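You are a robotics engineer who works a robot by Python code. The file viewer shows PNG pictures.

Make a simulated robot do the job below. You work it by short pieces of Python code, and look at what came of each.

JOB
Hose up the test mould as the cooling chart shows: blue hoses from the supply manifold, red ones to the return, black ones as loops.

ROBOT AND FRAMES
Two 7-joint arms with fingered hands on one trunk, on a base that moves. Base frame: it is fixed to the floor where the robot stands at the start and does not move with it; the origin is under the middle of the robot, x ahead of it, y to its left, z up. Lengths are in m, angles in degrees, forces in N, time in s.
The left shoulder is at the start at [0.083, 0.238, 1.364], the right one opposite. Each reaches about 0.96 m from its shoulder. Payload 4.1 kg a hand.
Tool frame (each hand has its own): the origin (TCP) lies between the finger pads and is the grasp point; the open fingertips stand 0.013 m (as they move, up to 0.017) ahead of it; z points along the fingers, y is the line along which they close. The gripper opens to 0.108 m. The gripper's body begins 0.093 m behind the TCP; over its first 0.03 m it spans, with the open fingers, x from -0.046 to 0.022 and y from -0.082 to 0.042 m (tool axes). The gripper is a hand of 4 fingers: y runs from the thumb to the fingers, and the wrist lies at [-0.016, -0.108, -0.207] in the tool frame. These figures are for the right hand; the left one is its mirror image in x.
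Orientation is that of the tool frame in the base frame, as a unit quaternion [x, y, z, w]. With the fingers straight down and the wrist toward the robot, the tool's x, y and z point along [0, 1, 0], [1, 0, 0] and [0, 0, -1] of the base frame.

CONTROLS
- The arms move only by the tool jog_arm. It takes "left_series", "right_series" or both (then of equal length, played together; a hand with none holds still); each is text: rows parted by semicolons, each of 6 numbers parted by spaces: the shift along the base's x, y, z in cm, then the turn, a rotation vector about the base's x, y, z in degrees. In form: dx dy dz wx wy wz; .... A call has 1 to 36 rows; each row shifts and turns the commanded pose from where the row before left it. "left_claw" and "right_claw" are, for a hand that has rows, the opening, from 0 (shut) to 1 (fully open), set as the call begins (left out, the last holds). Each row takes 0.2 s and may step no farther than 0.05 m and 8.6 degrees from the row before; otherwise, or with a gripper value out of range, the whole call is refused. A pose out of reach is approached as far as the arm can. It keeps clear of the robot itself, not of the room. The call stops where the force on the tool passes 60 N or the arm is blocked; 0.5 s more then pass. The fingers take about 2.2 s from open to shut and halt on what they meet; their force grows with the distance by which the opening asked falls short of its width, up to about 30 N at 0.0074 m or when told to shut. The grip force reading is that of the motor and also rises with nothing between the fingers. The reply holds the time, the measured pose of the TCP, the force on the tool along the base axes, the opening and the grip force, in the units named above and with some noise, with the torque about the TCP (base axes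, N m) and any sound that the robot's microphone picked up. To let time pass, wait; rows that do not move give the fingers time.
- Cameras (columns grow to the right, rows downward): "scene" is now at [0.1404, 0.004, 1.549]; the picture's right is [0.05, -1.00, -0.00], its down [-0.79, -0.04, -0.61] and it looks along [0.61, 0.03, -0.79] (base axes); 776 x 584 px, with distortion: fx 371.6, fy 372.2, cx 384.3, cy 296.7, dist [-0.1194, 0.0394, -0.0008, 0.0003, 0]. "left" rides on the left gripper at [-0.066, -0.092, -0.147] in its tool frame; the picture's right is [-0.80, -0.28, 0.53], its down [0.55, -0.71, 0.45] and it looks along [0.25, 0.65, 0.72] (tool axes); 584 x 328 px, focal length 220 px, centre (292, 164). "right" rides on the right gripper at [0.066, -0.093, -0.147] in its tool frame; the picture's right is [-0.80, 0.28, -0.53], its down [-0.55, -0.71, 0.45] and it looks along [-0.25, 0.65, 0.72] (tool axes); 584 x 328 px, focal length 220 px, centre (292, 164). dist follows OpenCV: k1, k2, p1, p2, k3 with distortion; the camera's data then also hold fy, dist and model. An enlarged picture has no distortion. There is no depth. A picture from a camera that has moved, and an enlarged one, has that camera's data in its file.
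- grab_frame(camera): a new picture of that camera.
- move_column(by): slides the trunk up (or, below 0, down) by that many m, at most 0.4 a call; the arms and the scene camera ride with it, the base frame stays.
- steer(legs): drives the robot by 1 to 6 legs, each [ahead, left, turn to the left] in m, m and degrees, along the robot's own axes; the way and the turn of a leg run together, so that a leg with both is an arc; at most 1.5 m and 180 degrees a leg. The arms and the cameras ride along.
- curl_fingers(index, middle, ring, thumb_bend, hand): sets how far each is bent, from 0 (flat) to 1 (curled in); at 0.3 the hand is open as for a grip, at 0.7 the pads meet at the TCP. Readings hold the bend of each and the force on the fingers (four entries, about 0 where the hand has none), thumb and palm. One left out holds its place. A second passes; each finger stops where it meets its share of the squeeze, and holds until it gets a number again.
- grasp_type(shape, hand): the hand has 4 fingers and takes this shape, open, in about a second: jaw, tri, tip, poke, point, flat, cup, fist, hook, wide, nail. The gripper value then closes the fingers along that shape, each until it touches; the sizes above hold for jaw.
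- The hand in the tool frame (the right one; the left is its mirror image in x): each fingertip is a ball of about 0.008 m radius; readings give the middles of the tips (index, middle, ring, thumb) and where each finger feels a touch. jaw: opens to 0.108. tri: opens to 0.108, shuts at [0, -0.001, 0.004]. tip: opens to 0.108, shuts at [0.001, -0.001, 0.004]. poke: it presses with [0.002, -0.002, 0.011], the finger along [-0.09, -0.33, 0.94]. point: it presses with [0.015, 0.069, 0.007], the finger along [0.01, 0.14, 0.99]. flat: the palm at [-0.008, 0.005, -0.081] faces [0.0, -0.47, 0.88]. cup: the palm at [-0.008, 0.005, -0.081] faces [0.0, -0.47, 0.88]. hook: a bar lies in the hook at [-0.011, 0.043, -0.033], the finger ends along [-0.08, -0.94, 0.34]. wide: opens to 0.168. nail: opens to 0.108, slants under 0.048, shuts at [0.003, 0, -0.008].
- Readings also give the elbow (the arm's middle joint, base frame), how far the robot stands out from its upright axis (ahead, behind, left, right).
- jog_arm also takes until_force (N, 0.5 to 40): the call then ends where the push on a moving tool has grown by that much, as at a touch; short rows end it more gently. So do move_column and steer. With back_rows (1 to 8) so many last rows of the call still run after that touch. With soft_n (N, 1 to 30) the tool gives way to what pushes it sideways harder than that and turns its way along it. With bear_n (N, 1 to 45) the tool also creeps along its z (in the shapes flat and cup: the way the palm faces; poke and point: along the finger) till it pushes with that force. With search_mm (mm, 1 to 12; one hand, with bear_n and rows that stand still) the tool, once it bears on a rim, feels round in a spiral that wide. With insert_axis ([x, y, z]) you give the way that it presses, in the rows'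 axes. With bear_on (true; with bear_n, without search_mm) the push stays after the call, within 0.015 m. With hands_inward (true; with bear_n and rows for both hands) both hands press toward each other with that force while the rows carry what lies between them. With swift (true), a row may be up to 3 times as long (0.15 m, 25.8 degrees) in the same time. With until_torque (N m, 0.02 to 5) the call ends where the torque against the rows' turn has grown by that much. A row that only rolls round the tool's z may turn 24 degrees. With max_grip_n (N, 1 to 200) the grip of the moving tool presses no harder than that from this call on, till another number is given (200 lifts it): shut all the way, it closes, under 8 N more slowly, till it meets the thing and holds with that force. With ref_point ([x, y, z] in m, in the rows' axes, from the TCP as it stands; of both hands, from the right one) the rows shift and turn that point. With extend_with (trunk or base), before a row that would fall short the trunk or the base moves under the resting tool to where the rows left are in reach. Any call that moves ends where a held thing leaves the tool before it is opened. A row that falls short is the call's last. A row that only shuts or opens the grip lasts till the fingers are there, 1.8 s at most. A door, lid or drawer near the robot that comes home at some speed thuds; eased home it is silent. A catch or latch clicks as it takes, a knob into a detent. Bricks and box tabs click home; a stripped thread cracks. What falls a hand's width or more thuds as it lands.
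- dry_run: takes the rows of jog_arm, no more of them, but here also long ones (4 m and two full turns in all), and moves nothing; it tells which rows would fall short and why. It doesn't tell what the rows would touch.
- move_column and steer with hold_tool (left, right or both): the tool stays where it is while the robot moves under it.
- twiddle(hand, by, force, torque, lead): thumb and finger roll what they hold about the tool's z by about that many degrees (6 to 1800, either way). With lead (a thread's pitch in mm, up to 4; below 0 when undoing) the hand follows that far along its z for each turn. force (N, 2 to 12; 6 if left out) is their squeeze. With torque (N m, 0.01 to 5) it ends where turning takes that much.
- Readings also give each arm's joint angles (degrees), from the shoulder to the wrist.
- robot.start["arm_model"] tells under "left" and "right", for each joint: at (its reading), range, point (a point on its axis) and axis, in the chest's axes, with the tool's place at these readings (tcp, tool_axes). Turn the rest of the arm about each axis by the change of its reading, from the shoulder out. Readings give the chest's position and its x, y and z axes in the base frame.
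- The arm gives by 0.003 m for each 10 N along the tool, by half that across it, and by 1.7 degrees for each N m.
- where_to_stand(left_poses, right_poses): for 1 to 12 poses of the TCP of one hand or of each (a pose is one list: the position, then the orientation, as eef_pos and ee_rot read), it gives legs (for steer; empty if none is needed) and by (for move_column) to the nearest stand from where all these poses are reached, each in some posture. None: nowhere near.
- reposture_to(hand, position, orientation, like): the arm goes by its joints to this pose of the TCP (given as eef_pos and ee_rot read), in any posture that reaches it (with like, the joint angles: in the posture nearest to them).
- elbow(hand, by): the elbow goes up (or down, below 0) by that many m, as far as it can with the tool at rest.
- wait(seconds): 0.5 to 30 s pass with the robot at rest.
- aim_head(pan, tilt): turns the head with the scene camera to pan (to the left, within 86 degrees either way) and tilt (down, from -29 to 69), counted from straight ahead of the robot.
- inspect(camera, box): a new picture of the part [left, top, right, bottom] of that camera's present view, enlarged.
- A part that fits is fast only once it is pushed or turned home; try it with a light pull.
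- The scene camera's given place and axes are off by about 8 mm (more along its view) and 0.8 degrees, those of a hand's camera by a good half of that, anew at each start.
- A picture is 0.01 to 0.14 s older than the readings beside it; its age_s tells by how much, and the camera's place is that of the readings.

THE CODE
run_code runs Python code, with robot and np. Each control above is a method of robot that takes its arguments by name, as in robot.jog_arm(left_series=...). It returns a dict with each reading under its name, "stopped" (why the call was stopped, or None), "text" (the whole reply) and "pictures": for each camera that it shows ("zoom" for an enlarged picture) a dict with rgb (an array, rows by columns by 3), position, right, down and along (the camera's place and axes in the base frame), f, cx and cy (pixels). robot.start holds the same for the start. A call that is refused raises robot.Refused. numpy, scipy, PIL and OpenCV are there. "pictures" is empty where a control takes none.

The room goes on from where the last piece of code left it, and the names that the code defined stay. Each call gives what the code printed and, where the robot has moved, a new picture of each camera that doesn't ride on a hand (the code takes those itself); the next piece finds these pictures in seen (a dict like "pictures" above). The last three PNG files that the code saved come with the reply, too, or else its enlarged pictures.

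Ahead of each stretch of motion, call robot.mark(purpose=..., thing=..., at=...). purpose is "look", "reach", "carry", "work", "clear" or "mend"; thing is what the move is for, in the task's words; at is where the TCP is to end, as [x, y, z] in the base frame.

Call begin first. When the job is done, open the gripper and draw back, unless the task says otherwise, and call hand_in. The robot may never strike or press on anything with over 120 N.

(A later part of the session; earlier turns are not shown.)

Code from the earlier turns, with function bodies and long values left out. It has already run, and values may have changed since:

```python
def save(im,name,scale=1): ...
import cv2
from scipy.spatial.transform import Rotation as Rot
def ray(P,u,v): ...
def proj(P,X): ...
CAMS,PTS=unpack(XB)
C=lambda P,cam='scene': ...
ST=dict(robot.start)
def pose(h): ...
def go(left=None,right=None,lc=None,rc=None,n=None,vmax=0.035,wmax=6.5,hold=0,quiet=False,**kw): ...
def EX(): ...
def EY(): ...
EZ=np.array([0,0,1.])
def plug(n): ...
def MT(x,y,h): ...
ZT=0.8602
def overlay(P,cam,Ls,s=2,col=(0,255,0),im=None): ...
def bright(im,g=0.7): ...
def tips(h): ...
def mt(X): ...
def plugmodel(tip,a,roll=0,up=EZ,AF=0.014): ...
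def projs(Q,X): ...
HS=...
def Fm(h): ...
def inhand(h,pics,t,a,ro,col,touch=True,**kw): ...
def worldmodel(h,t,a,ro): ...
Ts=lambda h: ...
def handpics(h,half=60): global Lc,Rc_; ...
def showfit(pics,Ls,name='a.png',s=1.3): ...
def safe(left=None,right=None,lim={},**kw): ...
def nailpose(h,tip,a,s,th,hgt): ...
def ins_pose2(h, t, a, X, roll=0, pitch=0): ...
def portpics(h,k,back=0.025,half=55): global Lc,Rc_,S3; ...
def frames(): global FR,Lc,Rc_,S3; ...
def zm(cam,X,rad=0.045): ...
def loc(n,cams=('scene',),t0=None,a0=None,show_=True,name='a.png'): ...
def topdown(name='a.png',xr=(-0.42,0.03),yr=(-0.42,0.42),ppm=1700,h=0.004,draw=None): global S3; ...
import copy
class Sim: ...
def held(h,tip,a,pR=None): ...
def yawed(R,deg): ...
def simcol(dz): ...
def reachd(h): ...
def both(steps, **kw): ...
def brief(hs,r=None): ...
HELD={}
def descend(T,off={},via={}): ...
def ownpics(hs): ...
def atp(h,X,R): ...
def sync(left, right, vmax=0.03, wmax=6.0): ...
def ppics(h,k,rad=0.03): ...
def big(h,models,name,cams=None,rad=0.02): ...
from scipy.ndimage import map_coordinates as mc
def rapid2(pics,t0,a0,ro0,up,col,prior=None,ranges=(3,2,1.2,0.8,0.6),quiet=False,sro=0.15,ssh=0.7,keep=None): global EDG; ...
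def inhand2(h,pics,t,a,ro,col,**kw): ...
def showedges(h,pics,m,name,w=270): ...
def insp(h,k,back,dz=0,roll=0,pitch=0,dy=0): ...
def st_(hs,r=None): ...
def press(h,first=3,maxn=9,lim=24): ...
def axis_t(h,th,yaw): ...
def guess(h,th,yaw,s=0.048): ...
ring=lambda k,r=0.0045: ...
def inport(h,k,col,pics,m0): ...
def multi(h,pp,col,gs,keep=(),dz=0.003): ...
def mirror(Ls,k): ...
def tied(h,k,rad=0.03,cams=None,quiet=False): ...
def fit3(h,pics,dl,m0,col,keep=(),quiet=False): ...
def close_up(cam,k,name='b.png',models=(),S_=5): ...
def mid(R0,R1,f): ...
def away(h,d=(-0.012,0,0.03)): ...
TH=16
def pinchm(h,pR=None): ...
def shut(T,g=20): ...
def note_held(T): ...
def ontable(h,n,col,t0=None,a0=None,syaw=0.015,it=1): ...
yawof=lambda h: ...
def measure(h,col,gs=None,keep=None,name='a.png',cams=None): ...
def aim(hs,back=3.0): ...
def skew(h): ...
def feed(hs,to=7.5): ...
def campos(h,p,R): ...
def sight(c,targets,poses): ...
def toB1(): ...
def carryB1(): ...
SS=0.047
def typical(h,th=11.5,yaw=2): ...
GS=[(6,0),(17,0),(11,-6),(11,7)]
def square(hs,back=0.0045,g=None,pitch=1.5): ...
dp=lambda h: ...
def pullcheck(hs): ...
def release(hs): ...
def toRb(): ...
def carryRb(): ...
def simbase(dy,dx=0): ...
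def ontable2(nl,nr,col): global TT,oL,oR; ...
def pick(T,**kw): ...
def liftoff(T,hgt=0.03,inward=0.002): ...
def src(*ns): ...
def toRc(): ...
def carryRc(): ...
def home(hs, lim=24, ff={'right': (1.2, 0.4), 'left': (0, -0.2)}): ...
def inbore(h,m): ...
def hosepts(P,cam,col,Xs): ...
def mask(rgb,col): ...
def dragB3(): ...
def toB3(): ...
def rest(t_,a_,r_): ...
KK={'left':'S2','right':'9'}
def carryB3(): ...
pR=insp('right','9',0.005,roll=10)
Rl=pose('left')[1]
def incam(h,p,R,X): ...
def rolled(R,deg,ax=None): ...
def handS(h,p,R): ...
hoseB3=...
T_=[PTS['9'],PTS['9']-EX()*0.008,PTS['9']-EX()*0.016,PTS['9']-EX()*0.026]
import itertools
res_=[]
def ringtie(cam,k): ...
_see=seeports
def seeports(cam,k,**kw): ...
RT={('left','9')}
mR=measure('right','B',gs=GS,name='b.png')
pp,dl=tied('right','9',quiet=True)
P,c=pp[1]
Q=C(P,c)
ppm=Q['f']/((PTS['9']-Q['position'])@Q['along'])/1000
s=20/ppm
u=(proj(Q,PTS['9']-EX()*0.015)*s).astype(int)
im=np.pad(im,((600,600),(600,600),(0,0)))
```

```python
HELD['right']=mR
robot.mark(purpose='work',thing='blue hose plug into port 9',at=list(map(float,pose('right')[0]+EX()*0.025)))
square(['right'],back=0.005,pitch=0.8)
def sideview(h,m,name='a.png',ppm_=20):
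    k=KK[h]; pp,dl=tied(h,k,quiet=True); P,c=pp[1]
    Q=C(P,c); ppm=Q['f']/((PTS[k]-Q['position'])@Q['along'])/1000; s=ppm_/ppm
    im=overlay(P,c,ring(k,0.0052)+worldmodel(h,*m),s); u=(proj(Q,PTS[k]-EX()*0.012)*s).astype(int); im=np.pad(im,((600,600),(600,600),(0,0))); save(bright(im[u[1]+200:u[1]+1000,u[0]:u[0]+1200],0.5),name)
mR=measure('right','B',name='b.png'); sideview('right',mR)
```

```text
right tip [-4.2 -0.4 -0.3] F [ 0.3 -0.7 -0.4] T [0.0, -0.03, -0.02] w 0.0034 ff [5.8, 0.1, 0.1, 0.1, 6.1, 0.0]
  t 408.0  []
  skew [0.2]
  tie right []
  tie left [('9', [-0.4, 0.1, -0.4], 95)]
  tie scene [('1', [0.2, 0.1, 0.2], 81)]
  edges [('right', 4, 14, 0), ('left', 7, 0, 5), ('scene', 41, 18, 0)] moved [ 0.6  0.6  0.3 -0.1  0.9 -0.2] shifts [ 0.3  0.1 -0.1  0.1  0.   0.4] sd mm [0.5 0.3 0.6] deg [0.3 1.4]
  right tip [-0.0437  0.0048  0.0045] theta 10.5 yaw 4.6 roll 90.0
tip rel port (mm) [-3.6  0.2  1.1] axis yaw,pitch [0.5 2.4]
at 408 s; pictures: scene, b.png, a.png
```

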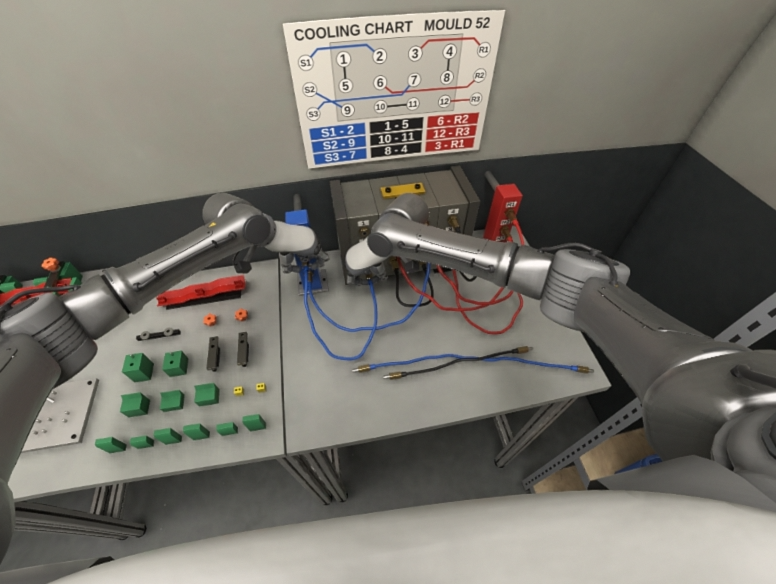

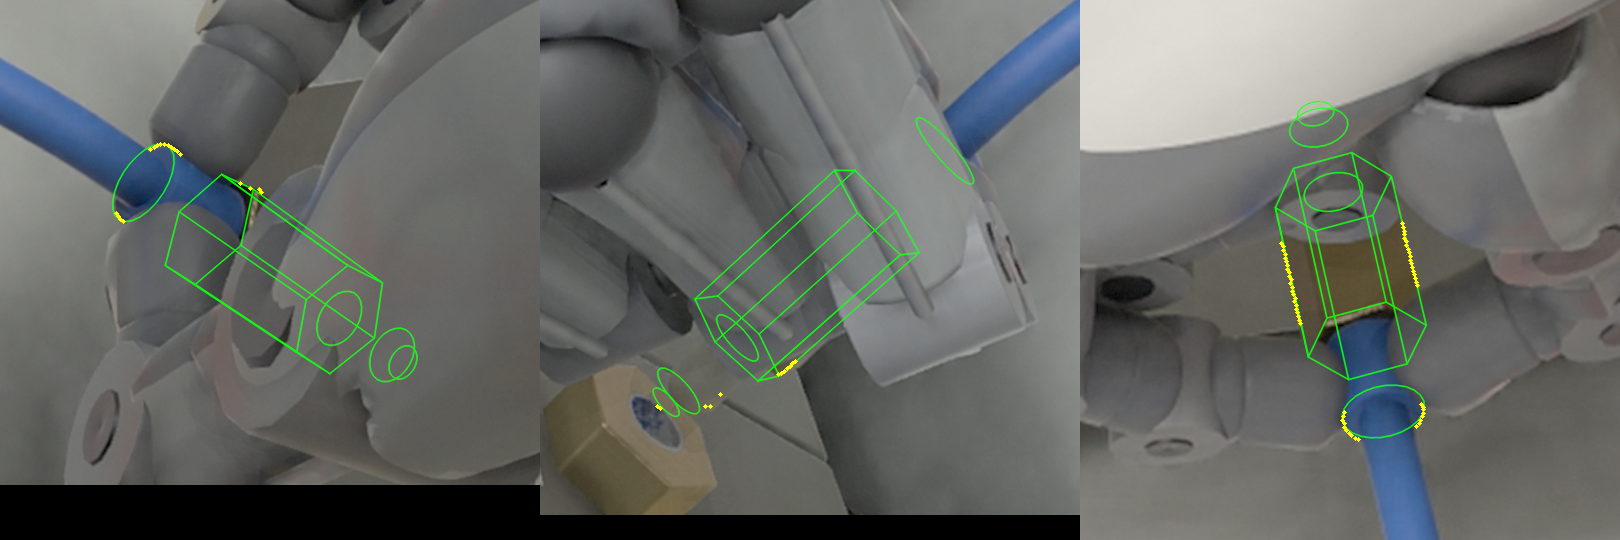

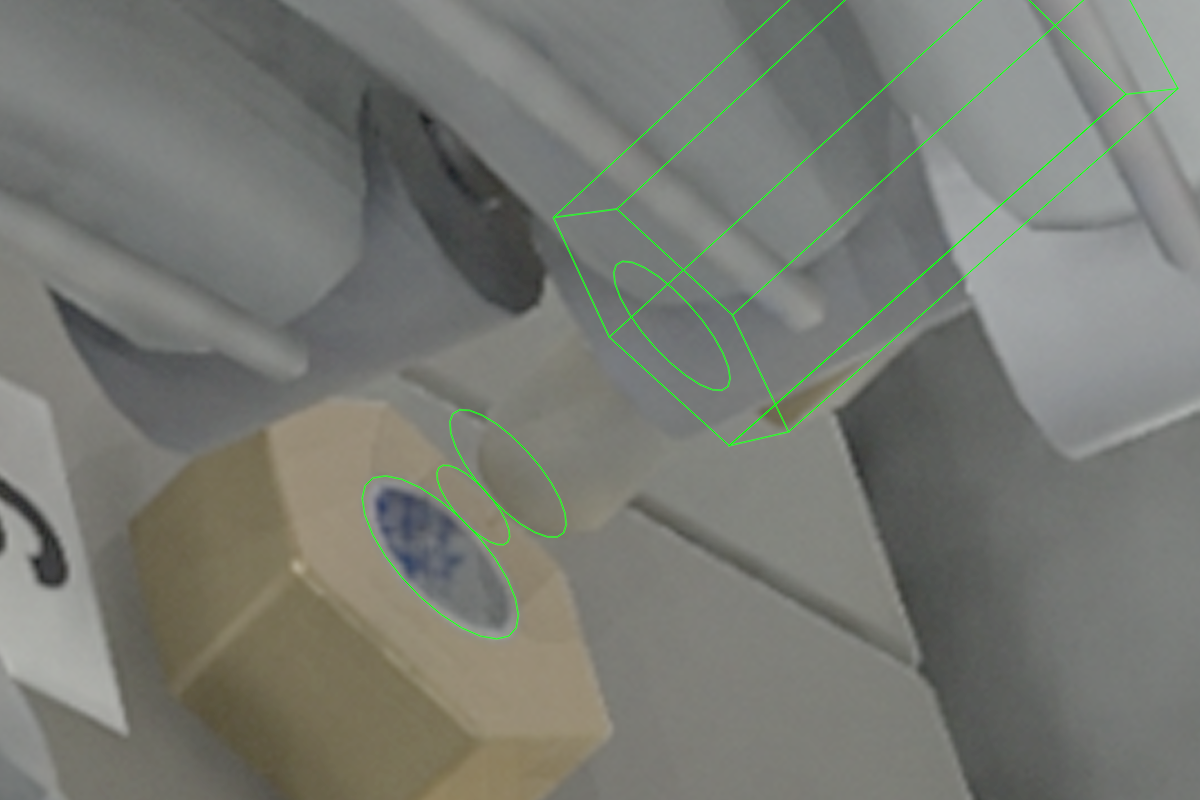

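```python
HELD['right']=list(HELD['right']); HELD['right'][0]=HELD['right'][0]+pose('right')[1].inv().apply(-EX()*0.001+EY()*0.0005+EZ*0.0001)
ok=feed(['right'],to=6.0); print(ok)
mR=measure('right','B',keep=(),name='b.png'); close_up('left','9','a.png')
```

```text
right tip [4.5 0.9 0.9] F [-4.8 -0.8 -0.4] T [-0.01, 0.01, 0.01] w 0.0042 ff [7.8, 0.0, 0.0, 0.0, 11.0, 0.1]
  t 409.5  []
  skew [np.float64(1.2)]
{'right': np.True_}
  tie right []
  tie left [('9', [2.2, 1.0, 0.3], 36)]
  tie scene []
  edges [('right', 0, 17, 0), ('left', 1, 0, 0), ('scene', 47, 16, 0)] moved [ 1.8 -0.1 -2.2 -0.8 -0.  -0.8] shifts [ 0.   0.1  0.   0.1 -0.2  0.1] sd mm [0.7 0.4 0.6] deg [0.4 3.2]
  right tip [-0.0432  0.0041  0.008 ] theta 12.1 yaw 3.4 roll 87.0
tip rel port (mm) [ 6.4 -0.3 -1.1] axis yaw,pitch [-1.1  0.8]
at 410 s; pictures: scene, b.png, a.png
```

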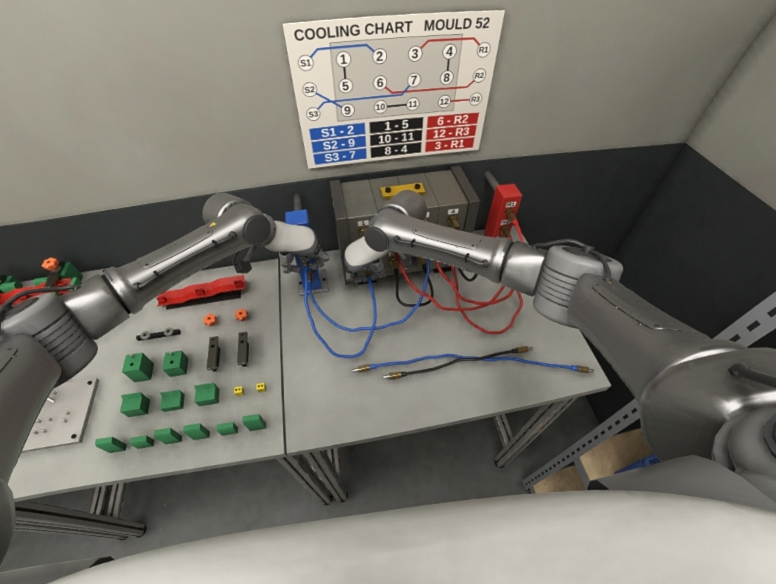

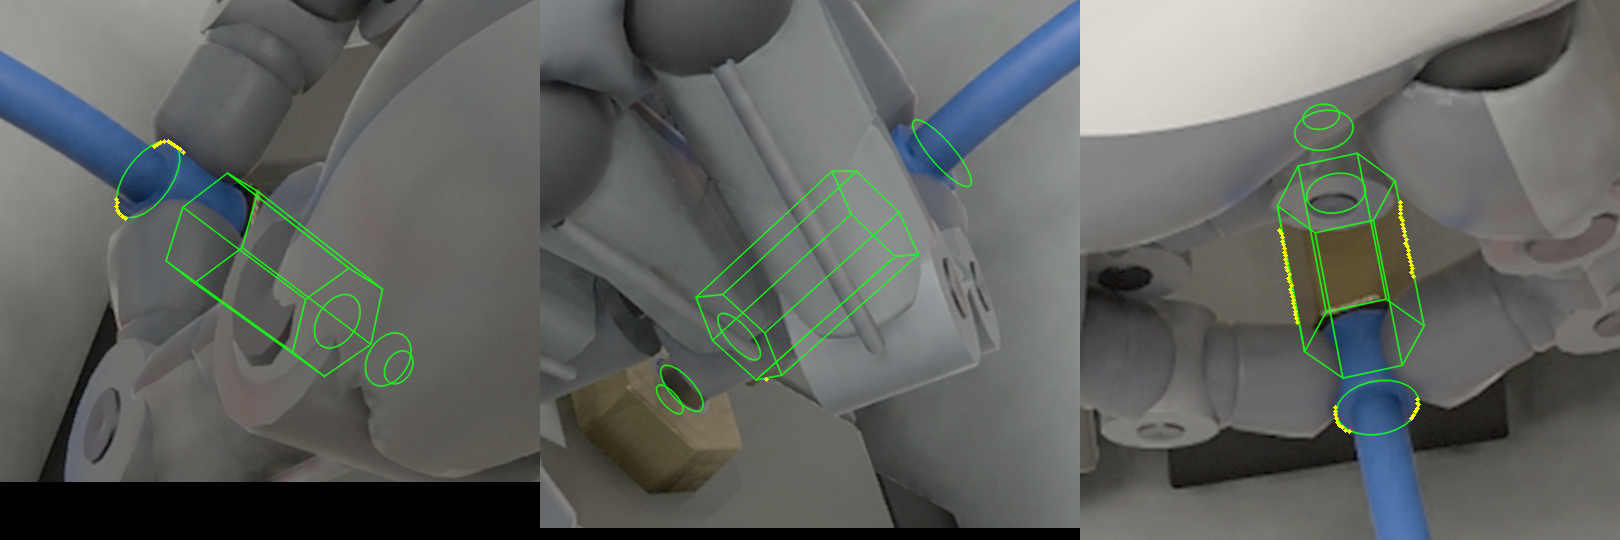

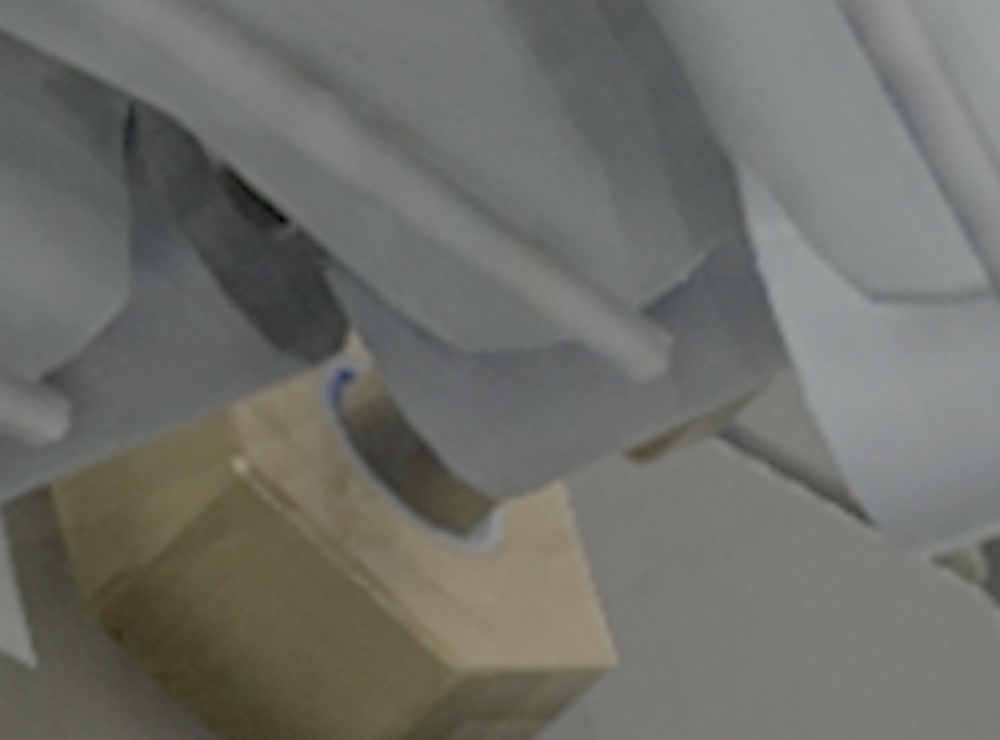

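```python
RT=set()
n=home(['right'],ff={'right':(0.3,0.2)}); print('snaps',n)
if n>=1:
    ok=pullcheck(['right']); print(ok)
    if ok['right']: release(['right'])
close_up('left','9','b.png')
frames(); 
def setplug(n,x,y,yaw):
    a=EX()*np.cos(np.radians(yaw))+EY()*np.sin(np.radians(yaw)); c=MT(x,y,0.007); PTS[n+'.t']=c+a*0.027; PTS[n+'.f']=c-a*0.025
setplug('B2L',-0.238,0.153,90); setplug('K3R',-0.265,-0.22,-90)
for n in ['K3L','K3R','B2L','B2R']: loc(n,show_=False)
topdown('a.png')
```

```text
right tip [ 9.7  0.8 -0.3] F [-14.2  -1.9  -0.4] T [0.02, -0.03, -0.02] w 0.0025 ff [26.9, 0.0, 0.1, 0.0, 34.8, 0.0]
  t 411.7  []
  right tip [13.   0.5  1.1] F [-12.8  -2.4  -0.8] T [-0.01, 0.01, -0.04] w 0.0024 ff [27.0, 0.1, 0.0, 0.1, 34.8, 0.1]
  t 412.4  ['heard: snap']
snaps 1
  right tip [11.  -0.7  3. ] F [ 8.4  0.6 -3.1] T [-0.02, 0.08, 0.0] w 0.0016 ff [28.0, 0.0, 0.0, 0.1, 24.4, 0.0]
  t 413.5  []
{'right': False}
plug centre [-0.2699  0.0886  0.007 ] yaw 88.3 score 399
plug centre [-0.2665 -0.2174  0.007 ] yaw -92.4 score 460
plug centre [-0.2391  0.1539  0.007 ] yaw 91.8 score 384
plug centre [-0.3447 -0.3359  0.007 ] yaw -112.2 score 531
at 413 s; pictures: scene, b.png, a.png
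```

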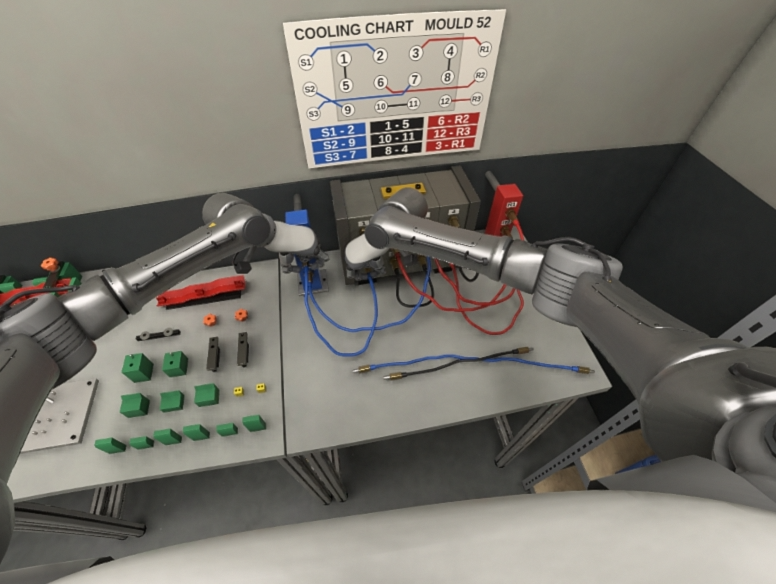

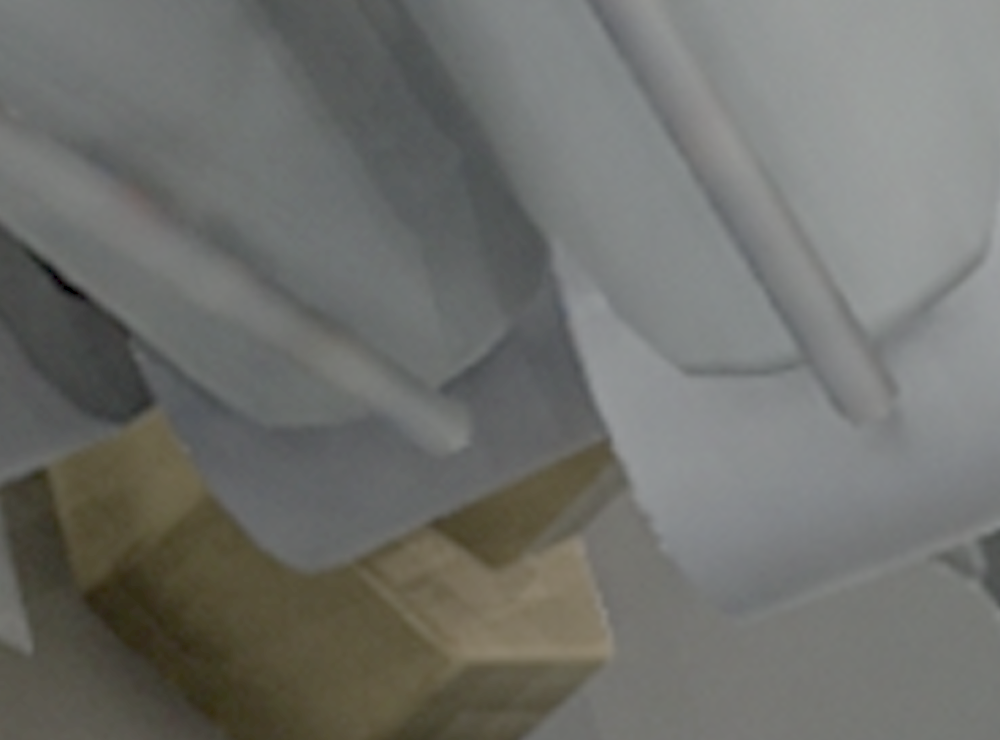

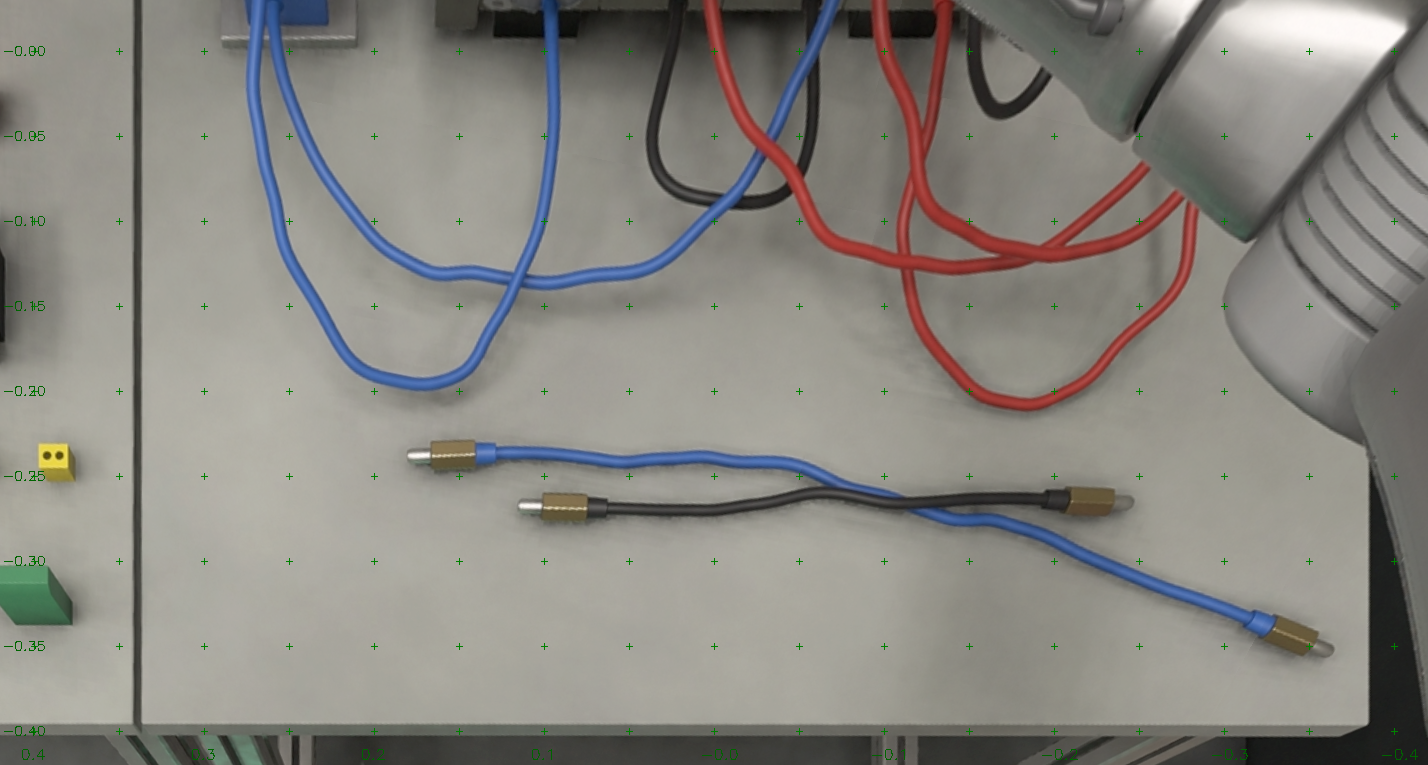

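```python
release(['right'])
frames()
def carve(col,xr,yr,hr_,cams,dy=0.02):
    g=np.array(np.meshgrid(np.arange(*xr,0.002),np.arange(*yr,0.004),np.arange(*hr_,0.002))).reshape(3,-1).T
    XX=MT(0,0,0)+np.outer(g[:,0],EX())+np.outer(g[:,1],EY())+np.outer(g[:,2],EZ); ok=np.ones(len(g),bool)
    for cam,P in cams:
        Q=C(P,cam); uv=np.round(projs(Q,XX)).astype(int); M=mask(P['rgb'],col); H,W=M.shape
        ins=(uv[:,0]>=0)&(uv[:,0]<W)&(uv[:,1]>=0)&(uv[:,1]<H)&((XX-Q['position'])@Q['along']>0.02); v=np.zeros(len(g),bool); v[ins]=M[uv[ins,1],uv[ins,0]]; ok&=v
    return g[ok]
save(bright(np.hstack([FR['left']['rgb'],FR['right']['rgb']]),0.7),'b.png',1.5)
G=carve('R',(-0.26,-0.1),(-0.27,0.04),(0.0,0.2),[('scene',FR['scene']),('left',FR['left'])])
from scipy.cluster.hierarchy import fclusterdata
for y in np.arange(-0.26,0.03,0.02):
    s=G[abs(G[:,1]-y)<0.003]
    if len(s)>1:
        cl=fclusterdata(s,0.006,'distance'); print(round(y,2),[(np.median(s[cl==c],0)[[0,2]].round(3).tolist(),int((cl==c).sum())) for c in set(cl)])
z=zm('scene',MT(-0.275,-0.2,0.005),0.06); save(bright(z['rgb'],0.6),'a.png',1.5)
```

```text
right tip [10.2 -0.5  2. ] F [-0.2 -0.1 -0.1] T [-0.01, 0.01, -0.01] w 0.0227 ff [0.0, 0.0, 0.1, 0.0, 0.0, 0.0]
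  t 414.6  []
-0.24 [([-0.133, 0.056], 10), ([-0.106, 0.0], 1)]
-0.22 [([-0.184, 0.004], 32), ([-0.112, 0.004], 33), ([-0.137, 0.06], 18)]
-0.2 [([-0.128, 0.072], 23), ([-0.116, 0.012], 95)]
-0.18 [([-0.141, 0.071], 2), ([-0.128, 0.022], 53)]
-0.16 [([-0.2, 0.004], 21), ([-0.136, 0.032], 73)]
-0.14 [([-0.196, 0.012], 33), ([-0.138, 0.04], 72), ([-0.14, 0.026], 14)]
-0.12 [([-0.182, 0.022], 24), ([-0.132, 0.05], 41), ([-0.144, 0.032], 17), ([-0.154, 0.049], 18)]
-0.1 [([-0.118, 0.06], 93), ([-0.153, 0.038], 68), ([-0.158, 0.058], 30)]
-0.08 [([-0.122, 0.118], 85), ([-0.148, 0.05], 22), ([-0.149, 0.07], 2), ([-0.16, 0.066], 41), ([-0.14, 0.072], 1)]
-0.06 [([-0.112, 0.128], 54), ([-0.166, 0.076], 38), ([-0.15, 0.058], 15)]
-0.04 [([-0.164, 0.086], 36), ([-0.146, 0.07], 21)]
-0.02 [([-0.14, 0.096], 59), ([-0.138, 0.085], 10)]
-0.0 [([-0.126, 0.106], 26)]
0.02 [([-0.133, 0.148], 2), ([-0.108, 0.116], 44)]
at 415 s; pictures: scene, b.png, a.png
```

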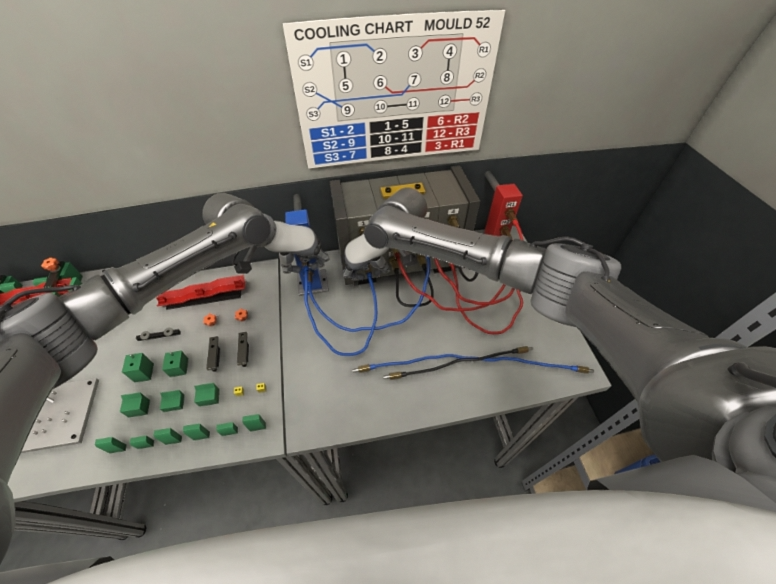

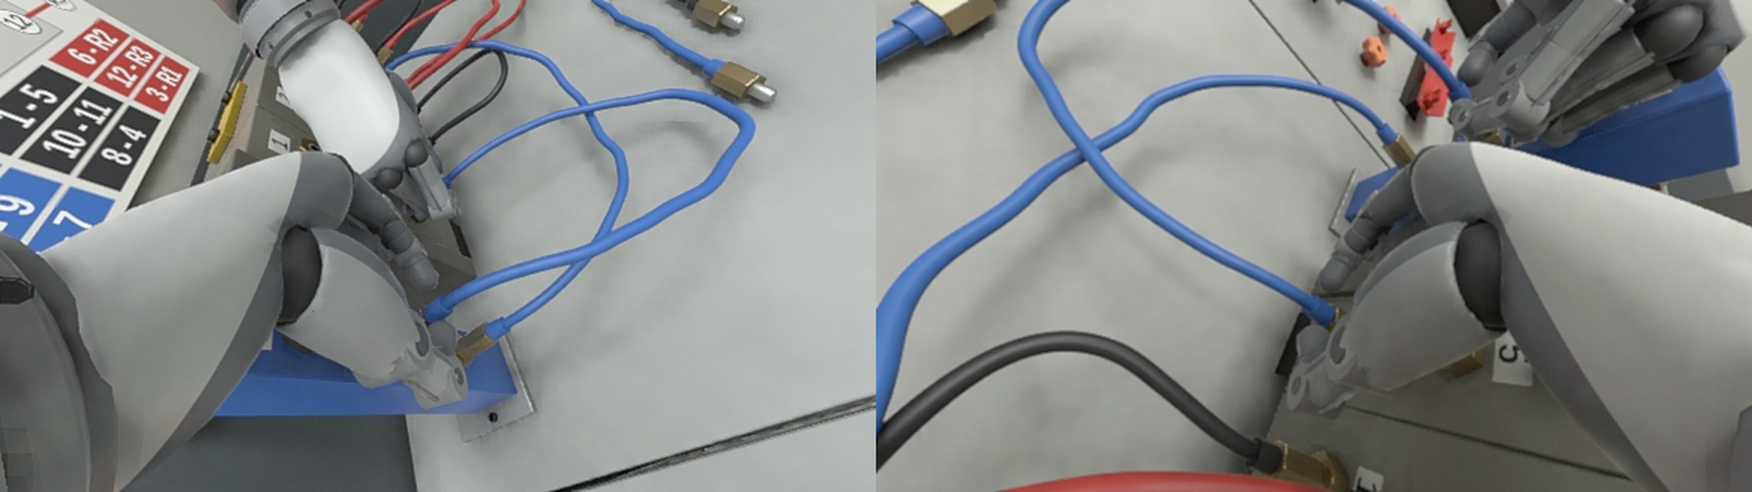

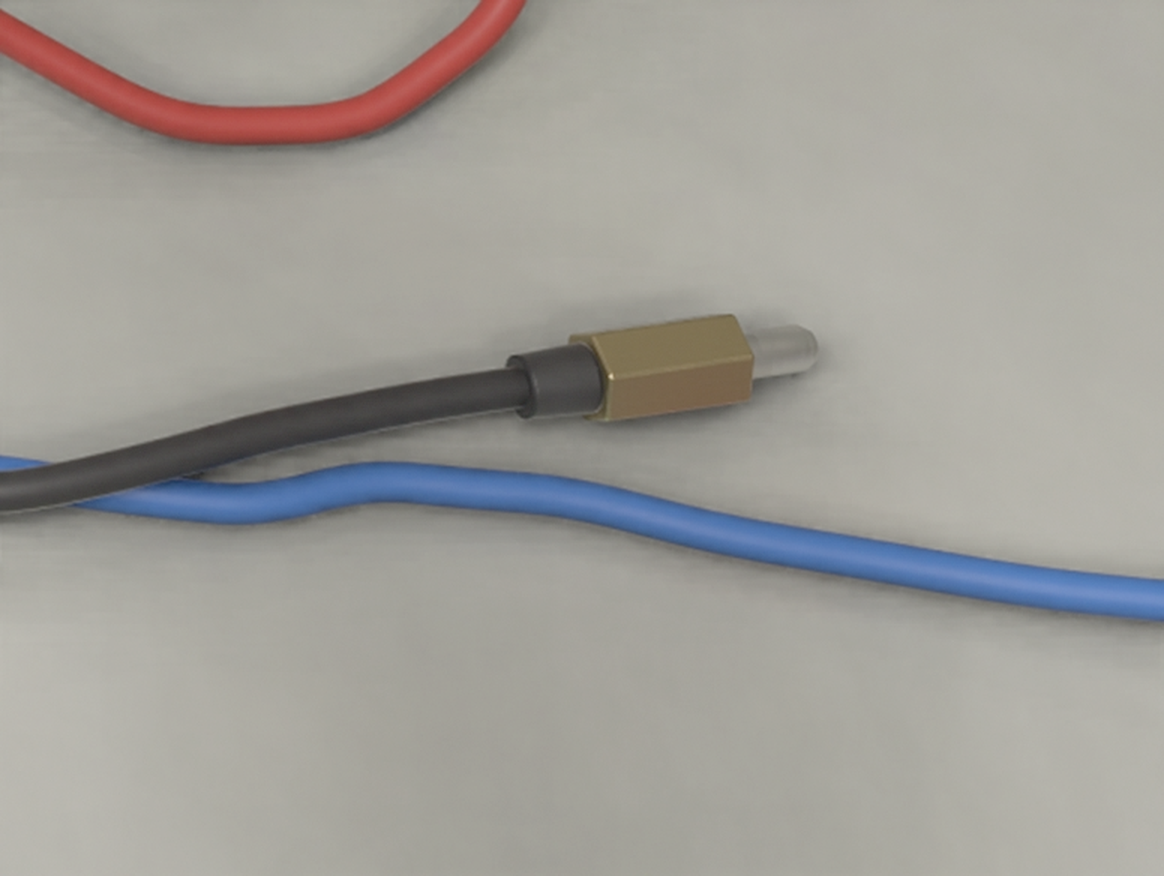

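```python
hr=nailpose('right',*plug('K3R'),SS-0.006,TH,0.026); hl=nailpose('left',*plug('K3L'),SS,TH,0.026)
def toK3():
    a,b=pose('left')[1],pose('right')[1]
    L=[away('left',(-0.014,0,0.03)),atp('left',MT(-0.12,0.27,0.195),mid(a,hl[1],0.1)),atp('left',MT(-0.20,0.27,0.195),mid(a,hl[1],0.45)),atp('left',MT(-0.265,0.22,0.15),mid(a,hl[1],0.85)),atp('left',MT(-0.28,0.17,0.115),hl[1]),atp('left',MT(-0.28,0.155,0.105),hl[1])]
    Rr=[away('right',(-0.014,0.005,0.03)),atp('right',MT(-0.13,0.115,0.155),mid(b,hr[1],0.06)),atp('right',MT(-0.24,0.03,0.17),mid(b,hr[1],0.45)),atp('right',MT(-0.28,-0.13,0.11),mid(b,hr[1],0.9)),(hr[0]+EZ*0.025,hr[1]),(*hr,0.015)]
    return sync(L,Rr,vmax=0.035)
def carryK3():
    Rl=pose('left')[1]; Rr_=pose('right')[1]; a=pinchm('left'); b=pinchm('right')
    W_=insp('left','S1',0.03,0.0,dy=0.005); W_=atp('left',MT(-0.085,0.265,0.185),yawed(W_[1],12)); F_=insp('right','5',0.04,0.018)
    L=[atp('left',MT(a[0]-0.005,a[1],0.08),yawed(Rl,-10)),atp('left',MT(-0.265,0.17,0.16),yawed(Rl,-28)),atp('left',MT(-0.19,0.265,0.20),yawed(Rl,-52)),(W_[0]-EX()*0.025+EZ*0.008,W_[1]),(W_[0]-EX()*0.003,W_[1]),W_]
    Rr=[atp('right',MT(b[0]-0.005,b[1]+0.012,0.08),yawed(Rr_,3)),atp('right',MT(-0.27,-0.06,0.16),yawed(Rr_,12)),atp('right',MT(-0.18,0.075,0.19),yawed(Rr_,35)),F_,(*insp('right','5',0.014,0.002),0.018),(*insp('right','5',0.010),0.005)]
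    return sync(L,Rr)
H0=copy.deepcopy(HELD)
for h in HELD: HELD[h]=typical(h,11.5,4)
with Sim() as s:
    s.go(*toK3())
    s.go(None,[nailpose('right',*plug('K3R'),SS,TH,0.004)])
    b=pinchm('right'); Rr_=pose('right')[1]
    s.go(*sync([atp('left',MT(-0.278,0.13,0.09),hl[1]),(hl[0]+EZ*0.025,hl[1]),hl],[atp('right',MT(b[0],b[1]+0.002,0.03),Rr_),atp('right',MT(b[0]+0.008,b[1]+0.004,0.04),yawed(Rr_,18)),atp('right',MT(b[0]+0.012,b[1]+0.006,0.04),yawed(Rr_,25))]))
    s.go([nailpose('left',*plug('K3L'),SS,TH,0.004)],None)
    s.go(*carryK3())
    PS={h:pose(h) for h in ('left','right')}; c=campos('left',*PS['left']); T_=[PTS['5'],PTS['5']-EX()*0.01,PTS['5']-EX()*0.025]
    print('left cam->5',sight(c,T_,{'right':PS['right']}),sight(c,T_,{'left':PS['left']}),incam('left',*PS['left'],PTS['5']),mt(c))
HELD.update(H0)
```

```text
26 rows; near: {'l mould': (44, 0, 8), 'l manif': (-4, 0, 10), 'r table': (7, 25, 11), 'r mould': (3, 0, 9), 'arms': (23, 2, [2, 7])} ik err {'left': np.float64(0.1), 'right': np.float64(0.1)} joint margin {'left': (6, np.int64(6)), 'right': (12, np.int64(4))} TCP gap max 0.388
   left end q [  24.    8.  -70.  104.  -18. -108.   67.] elbow [0.238 0.497 1.075]
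   right end q [ -1.  45. -39. 108.  -8. -62.  52.] elbow [ 0.085 -0.248  1.135]
2 rows; near: {'r table': (-9, 1, 11)} ik err {'left': np.float64(0.0), 'right': np.float64(0.0)} joint margin {'left': (7, np.int64(6)), 'right': (38, np.int64(4))} TCP gap max 0.374
   right end q [ -1.  43. -40. 105. -11. -60.  53.] elbow [ 0.085 -0.237  1.125]
7 rows; near: {'l table': (7, 6, 11), 'r table': (0, 0, 11), 'arms': (15, 3, [21, 29])} ik err {'left': np.float64(0.1), 'right': np.float64(0.0)} joint margin {'left': (8, np.int64(6)), 'right': (33, np.int64(4))} TCP gap max 0.356
   left end q [ 27.  -4. -74.  79. -17. -96.  76.] elbow [0.241 0.42  1.082]
   right end q [  3.  56. -45. 110.   2. -43.  38.] elbow [ 0.104 -0.296  1.189]
2 rows; near: {'l table': (-9, 1, 11), 'r table': (21, 0, 11), 'arms': (36, 0, [21, 29])} ik err {'left': np.float64(0.2), 'right': np.float64(0.0)} joint margin {'left': (19, np.int64(2)), 'right': (34, np.int64(4))} TCP gap max 0.27
   left end q [ 27.  -4. -75.  75. -17. -93.  78.] elbow [0.237 0.418 1.081]
24 rows; near: {'l table': (0, 0, 11), 'l manif': (43, 23, 8), 'r table': (28, 0, 11), 'r mould': (23, 23, 9), 'r shelf': (47, 4, 22), 'arms': (40, 1, [21, 29])} ik err {'left': np.float64(0.0), 'right': np.float64(0.1)} joint margin {'left': (15, np.int64(4)), 'right': (10, np.int64(4))} TCP gap max 0.268
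   left end q [ 51.  46. -63. 103.  60. -48.  -9.] elbow [0.363 0.7   1.278]
   right end q [ 60.  36. -70.  83.  85. -44. -43.] elbow [ 0.41  -0.132  1.289]
left cam->5 [1, -5, -5] [5, 8, 14] [263. 129.] [-0.1979  0.3294  0.3089]
at 415 s; pictures: none, as the robot has not moved
```

```python
L,Rr=toK3(); safe(L,Rr,lim={'mould':-5,'manif':-5})
robot.mark(purpose='reach',thing='black hose for 1-5',at=list(map(float,hr[0])))
r=go(L,Rr,lc=0.2,rc=0.18,quiet=True); brief(['left','right'],r)
print(ST['left_elbow'],ST['right_elbow'],ST['left_joint angles'],ST['right_joint angles'])
frames(); oR=ontable('right','K3R','K',it=2); TT={'right':oR[:2]}
save(bright(overlay(oR[3][0][0],'right',plugmodel(*oR[:3]),2.4),0.6),'a.png')
```

```text
26 rows; near: {'l mould': (44, 0, 8), 'l manif': (-4, 0, 10), 'r table': (7, 25, 11), 'r mould': (3, 0, 9), 'arms': (23, 2, [2, 7])} ik err {'left': np.float64(0.1), 'right': np.float64(0.1)} joint margin {'left': (6, np.int64(6)), 'right': (12, np.int64(4))} TCP gap max 0.388
   left end q [  24.    8.  -70.  104.  -18. -108.   67.] elbow [0.238 0.497 1.075]
   right end q [ -1.  45. -39. 108.  -8. -62.  52.] elbow [ 0.085 -0.248  1.135]
  left pinch [-281.2  154.3  106.2] h i/t 106.1 106.3 F [-0.3 -0.1  0.4] w 0.0226 ff [0.0, 0.0, 0.0, 0.1, 0.0, 0.0]
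  right pinch [-265.9 -202.3   27.4] h i/t 27.1 27.6 F [0.2 0.4 0.4] w 0.0195 ff [0.1, 0.0, 0.0, 0.0, 0.1, 0.1]
  t 420.8 None []
[0.2302, 0.4934, 1.073] [0.0795, -0.2443, 1.1286] [23.5, 6.9, -68.9, 103.3, -18.9, -107.2, 65.6] [-1.1, 43.7, -38.1, 107.6, -9.0, -61.4, 51.2]
  edges [('right', 50, 16, 0)] moved [ 1.1 -2.1  0.  -0.  -0.   0.7] shifts [ 0. -0.] sd mm [0.2 0.3 0.2] deg [0.2 0.4]
  edges [('right', 50, 16, 0)] moved [-0.  -0.  -0.  -0.   0.   0.8] shifts [ 0. -0.] sd mm [0.2 0.3 0.2] deg [0.2 0.4]
K3R pinch pt [-264.7 -200.6    7. ] yaw -92.4 roll 4  before [-265.7 -198.4    7. ]
at 421 s; pictures: scene, a.png
```

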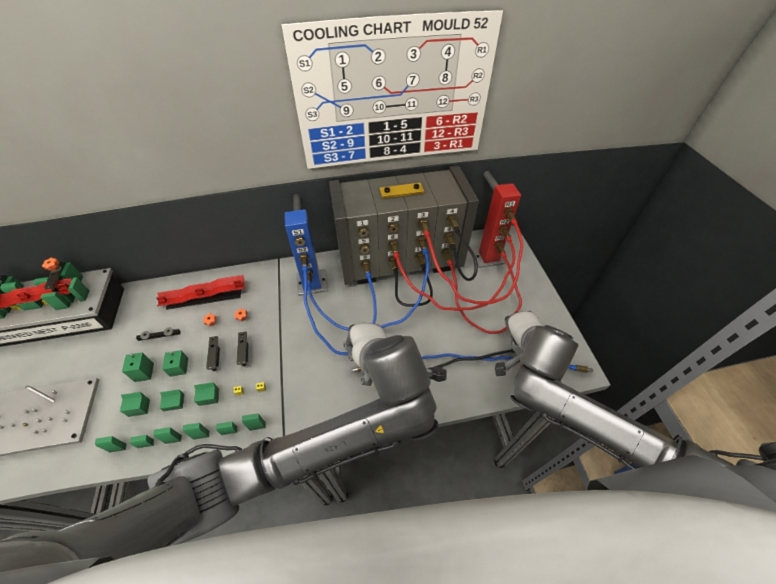

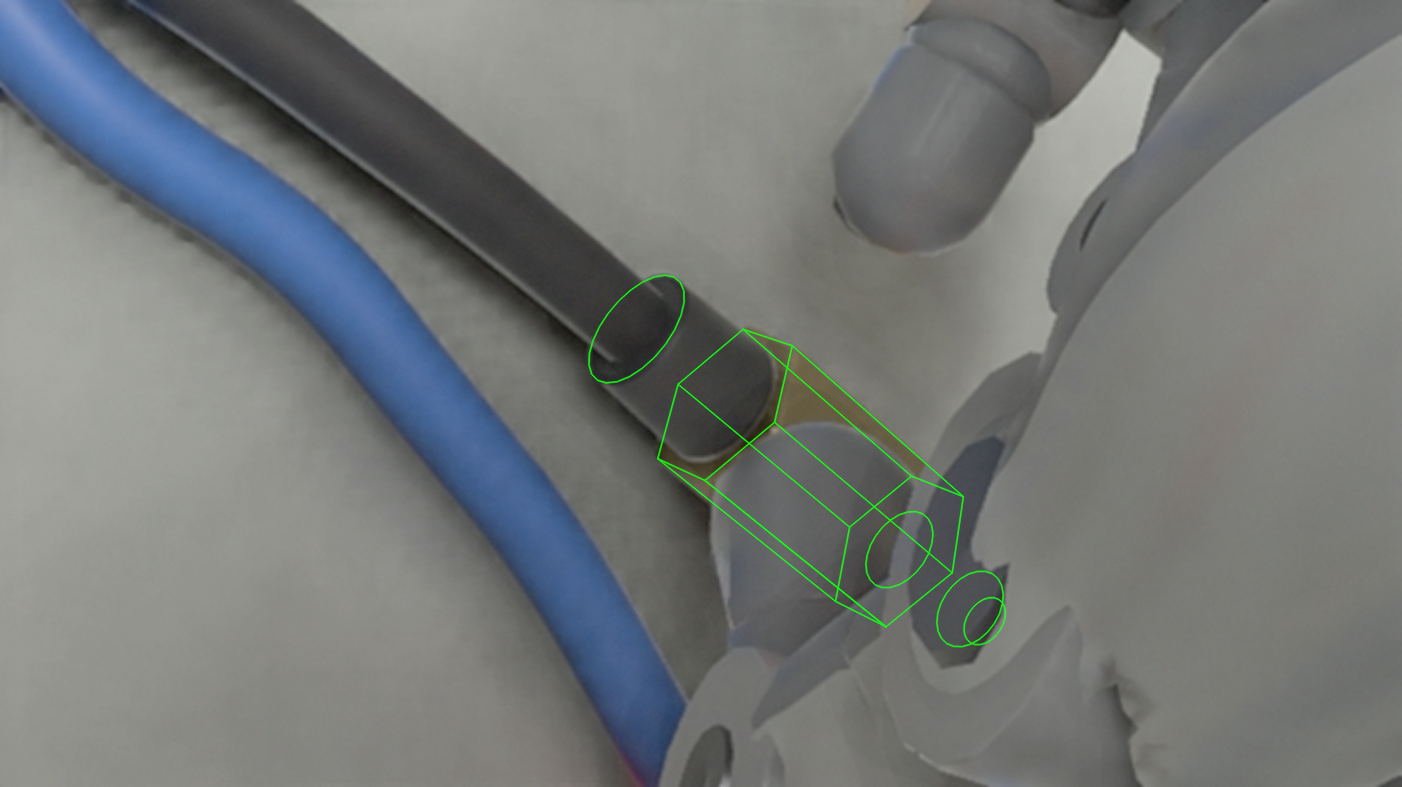

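```python
def nearhose(h,o,col='B'):
    P=o[3][0][0]; Q=C(P,h); t,a=o[:2]; n=np.cross(EZ,a); M=mask(P['rgb'],col); out=[]
    for s in (0.056,0.052,0.047,0.042,0.037,0.03):
        ds=np.arange(-0.05,0.05,0.0005); X=np.array([t-a*s+n*d for d in ds]); X[:,2]=ZT+0.004; uv=np.round(projs(Q,X)).astype(int)
        ok=[(0<=u<M.shape[1] and 0<=v<M.shape[0] and M[v,u]) for u,v in uv]; d=ds[np.array(ok)]
        out.append((s,round(float(d.mean()*1000),1) if len(d) else None))
    print('n along mould x',round(float(n@EX()),2),out)
nearhose('right',oR)
print([(mt(x)*1000).round(1) for x in tips('right')])
```

```text
n along mould x 1.0 [(0.056, -18.5), (0.052, -19.7), (0.047, -21.5), (0.042, -23.7), (0.037, -25.7), (0.03, None)]
[array([-247.6, -203.1,   27.1]), array([-284.1, -201.5,   27.6])]
at 421 s; pictures: none, as the robot has not moved
```

```python
t,a=TT['right']; off=EX()*0.001
W=[(*nailpose('right',t+off,a,0.031,TH,0.024),0.008),(*nailpose('right',t+off,a,0.029,TH,0.016),0.005),(*nailpose('right',t+off,a,0.032,TH,0.0115),0.004),(*nailpose('right',t+off,a,0.044,TH,0.0105),0.005),(*nailpose('right',t+off*0.5,a,SS,TH,0.010),0.003)]
r=go(None,W,until_force=5,quiet=True); brief(['right'],r)
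print('pinch target',(mt(t-a*SS)*1000).round(1))
frames(); o2=ontable('right','K3R','K',t0=t,a0=a,syaw=0.03); nearhose('right',o2)
save(bright(overlay(o2[3][0][0],'right',plugmodel(*o2[:3]),2.4),0.6),'a.png')
```

```text
right pinch [-261.9 -199.6   11.7] h i/t 11.4 11.9 F [ 0.9 -1.6  1.4] w 0.0197 ff [0.1, 0.0, 0.0, 0.0, 0.0, 0.1]
  t 423.5 None []
pinch target [-264.6 -199.6    7. ]
  edges [('right', 3, 16, 0)] moved [ 1.5 -2.4 -0.   0.  -0.2  0.1] shifts [ 0. -0.] sd mm [0.3 0.3 0.2] deg [0.2 1.3]
K3R pinch pt [-263.4 -203.1    7. ] yaw -92.1 roll 1  before [-265.7 -198.4    7. ]
n along mould x 1.0 [(0.056, -26.0), (0.052, -28.0), (0.047, 44.3), (0.042, None), (0.037, None), (0.03, None)]
at 424 s; pictures: scene, a.png
```

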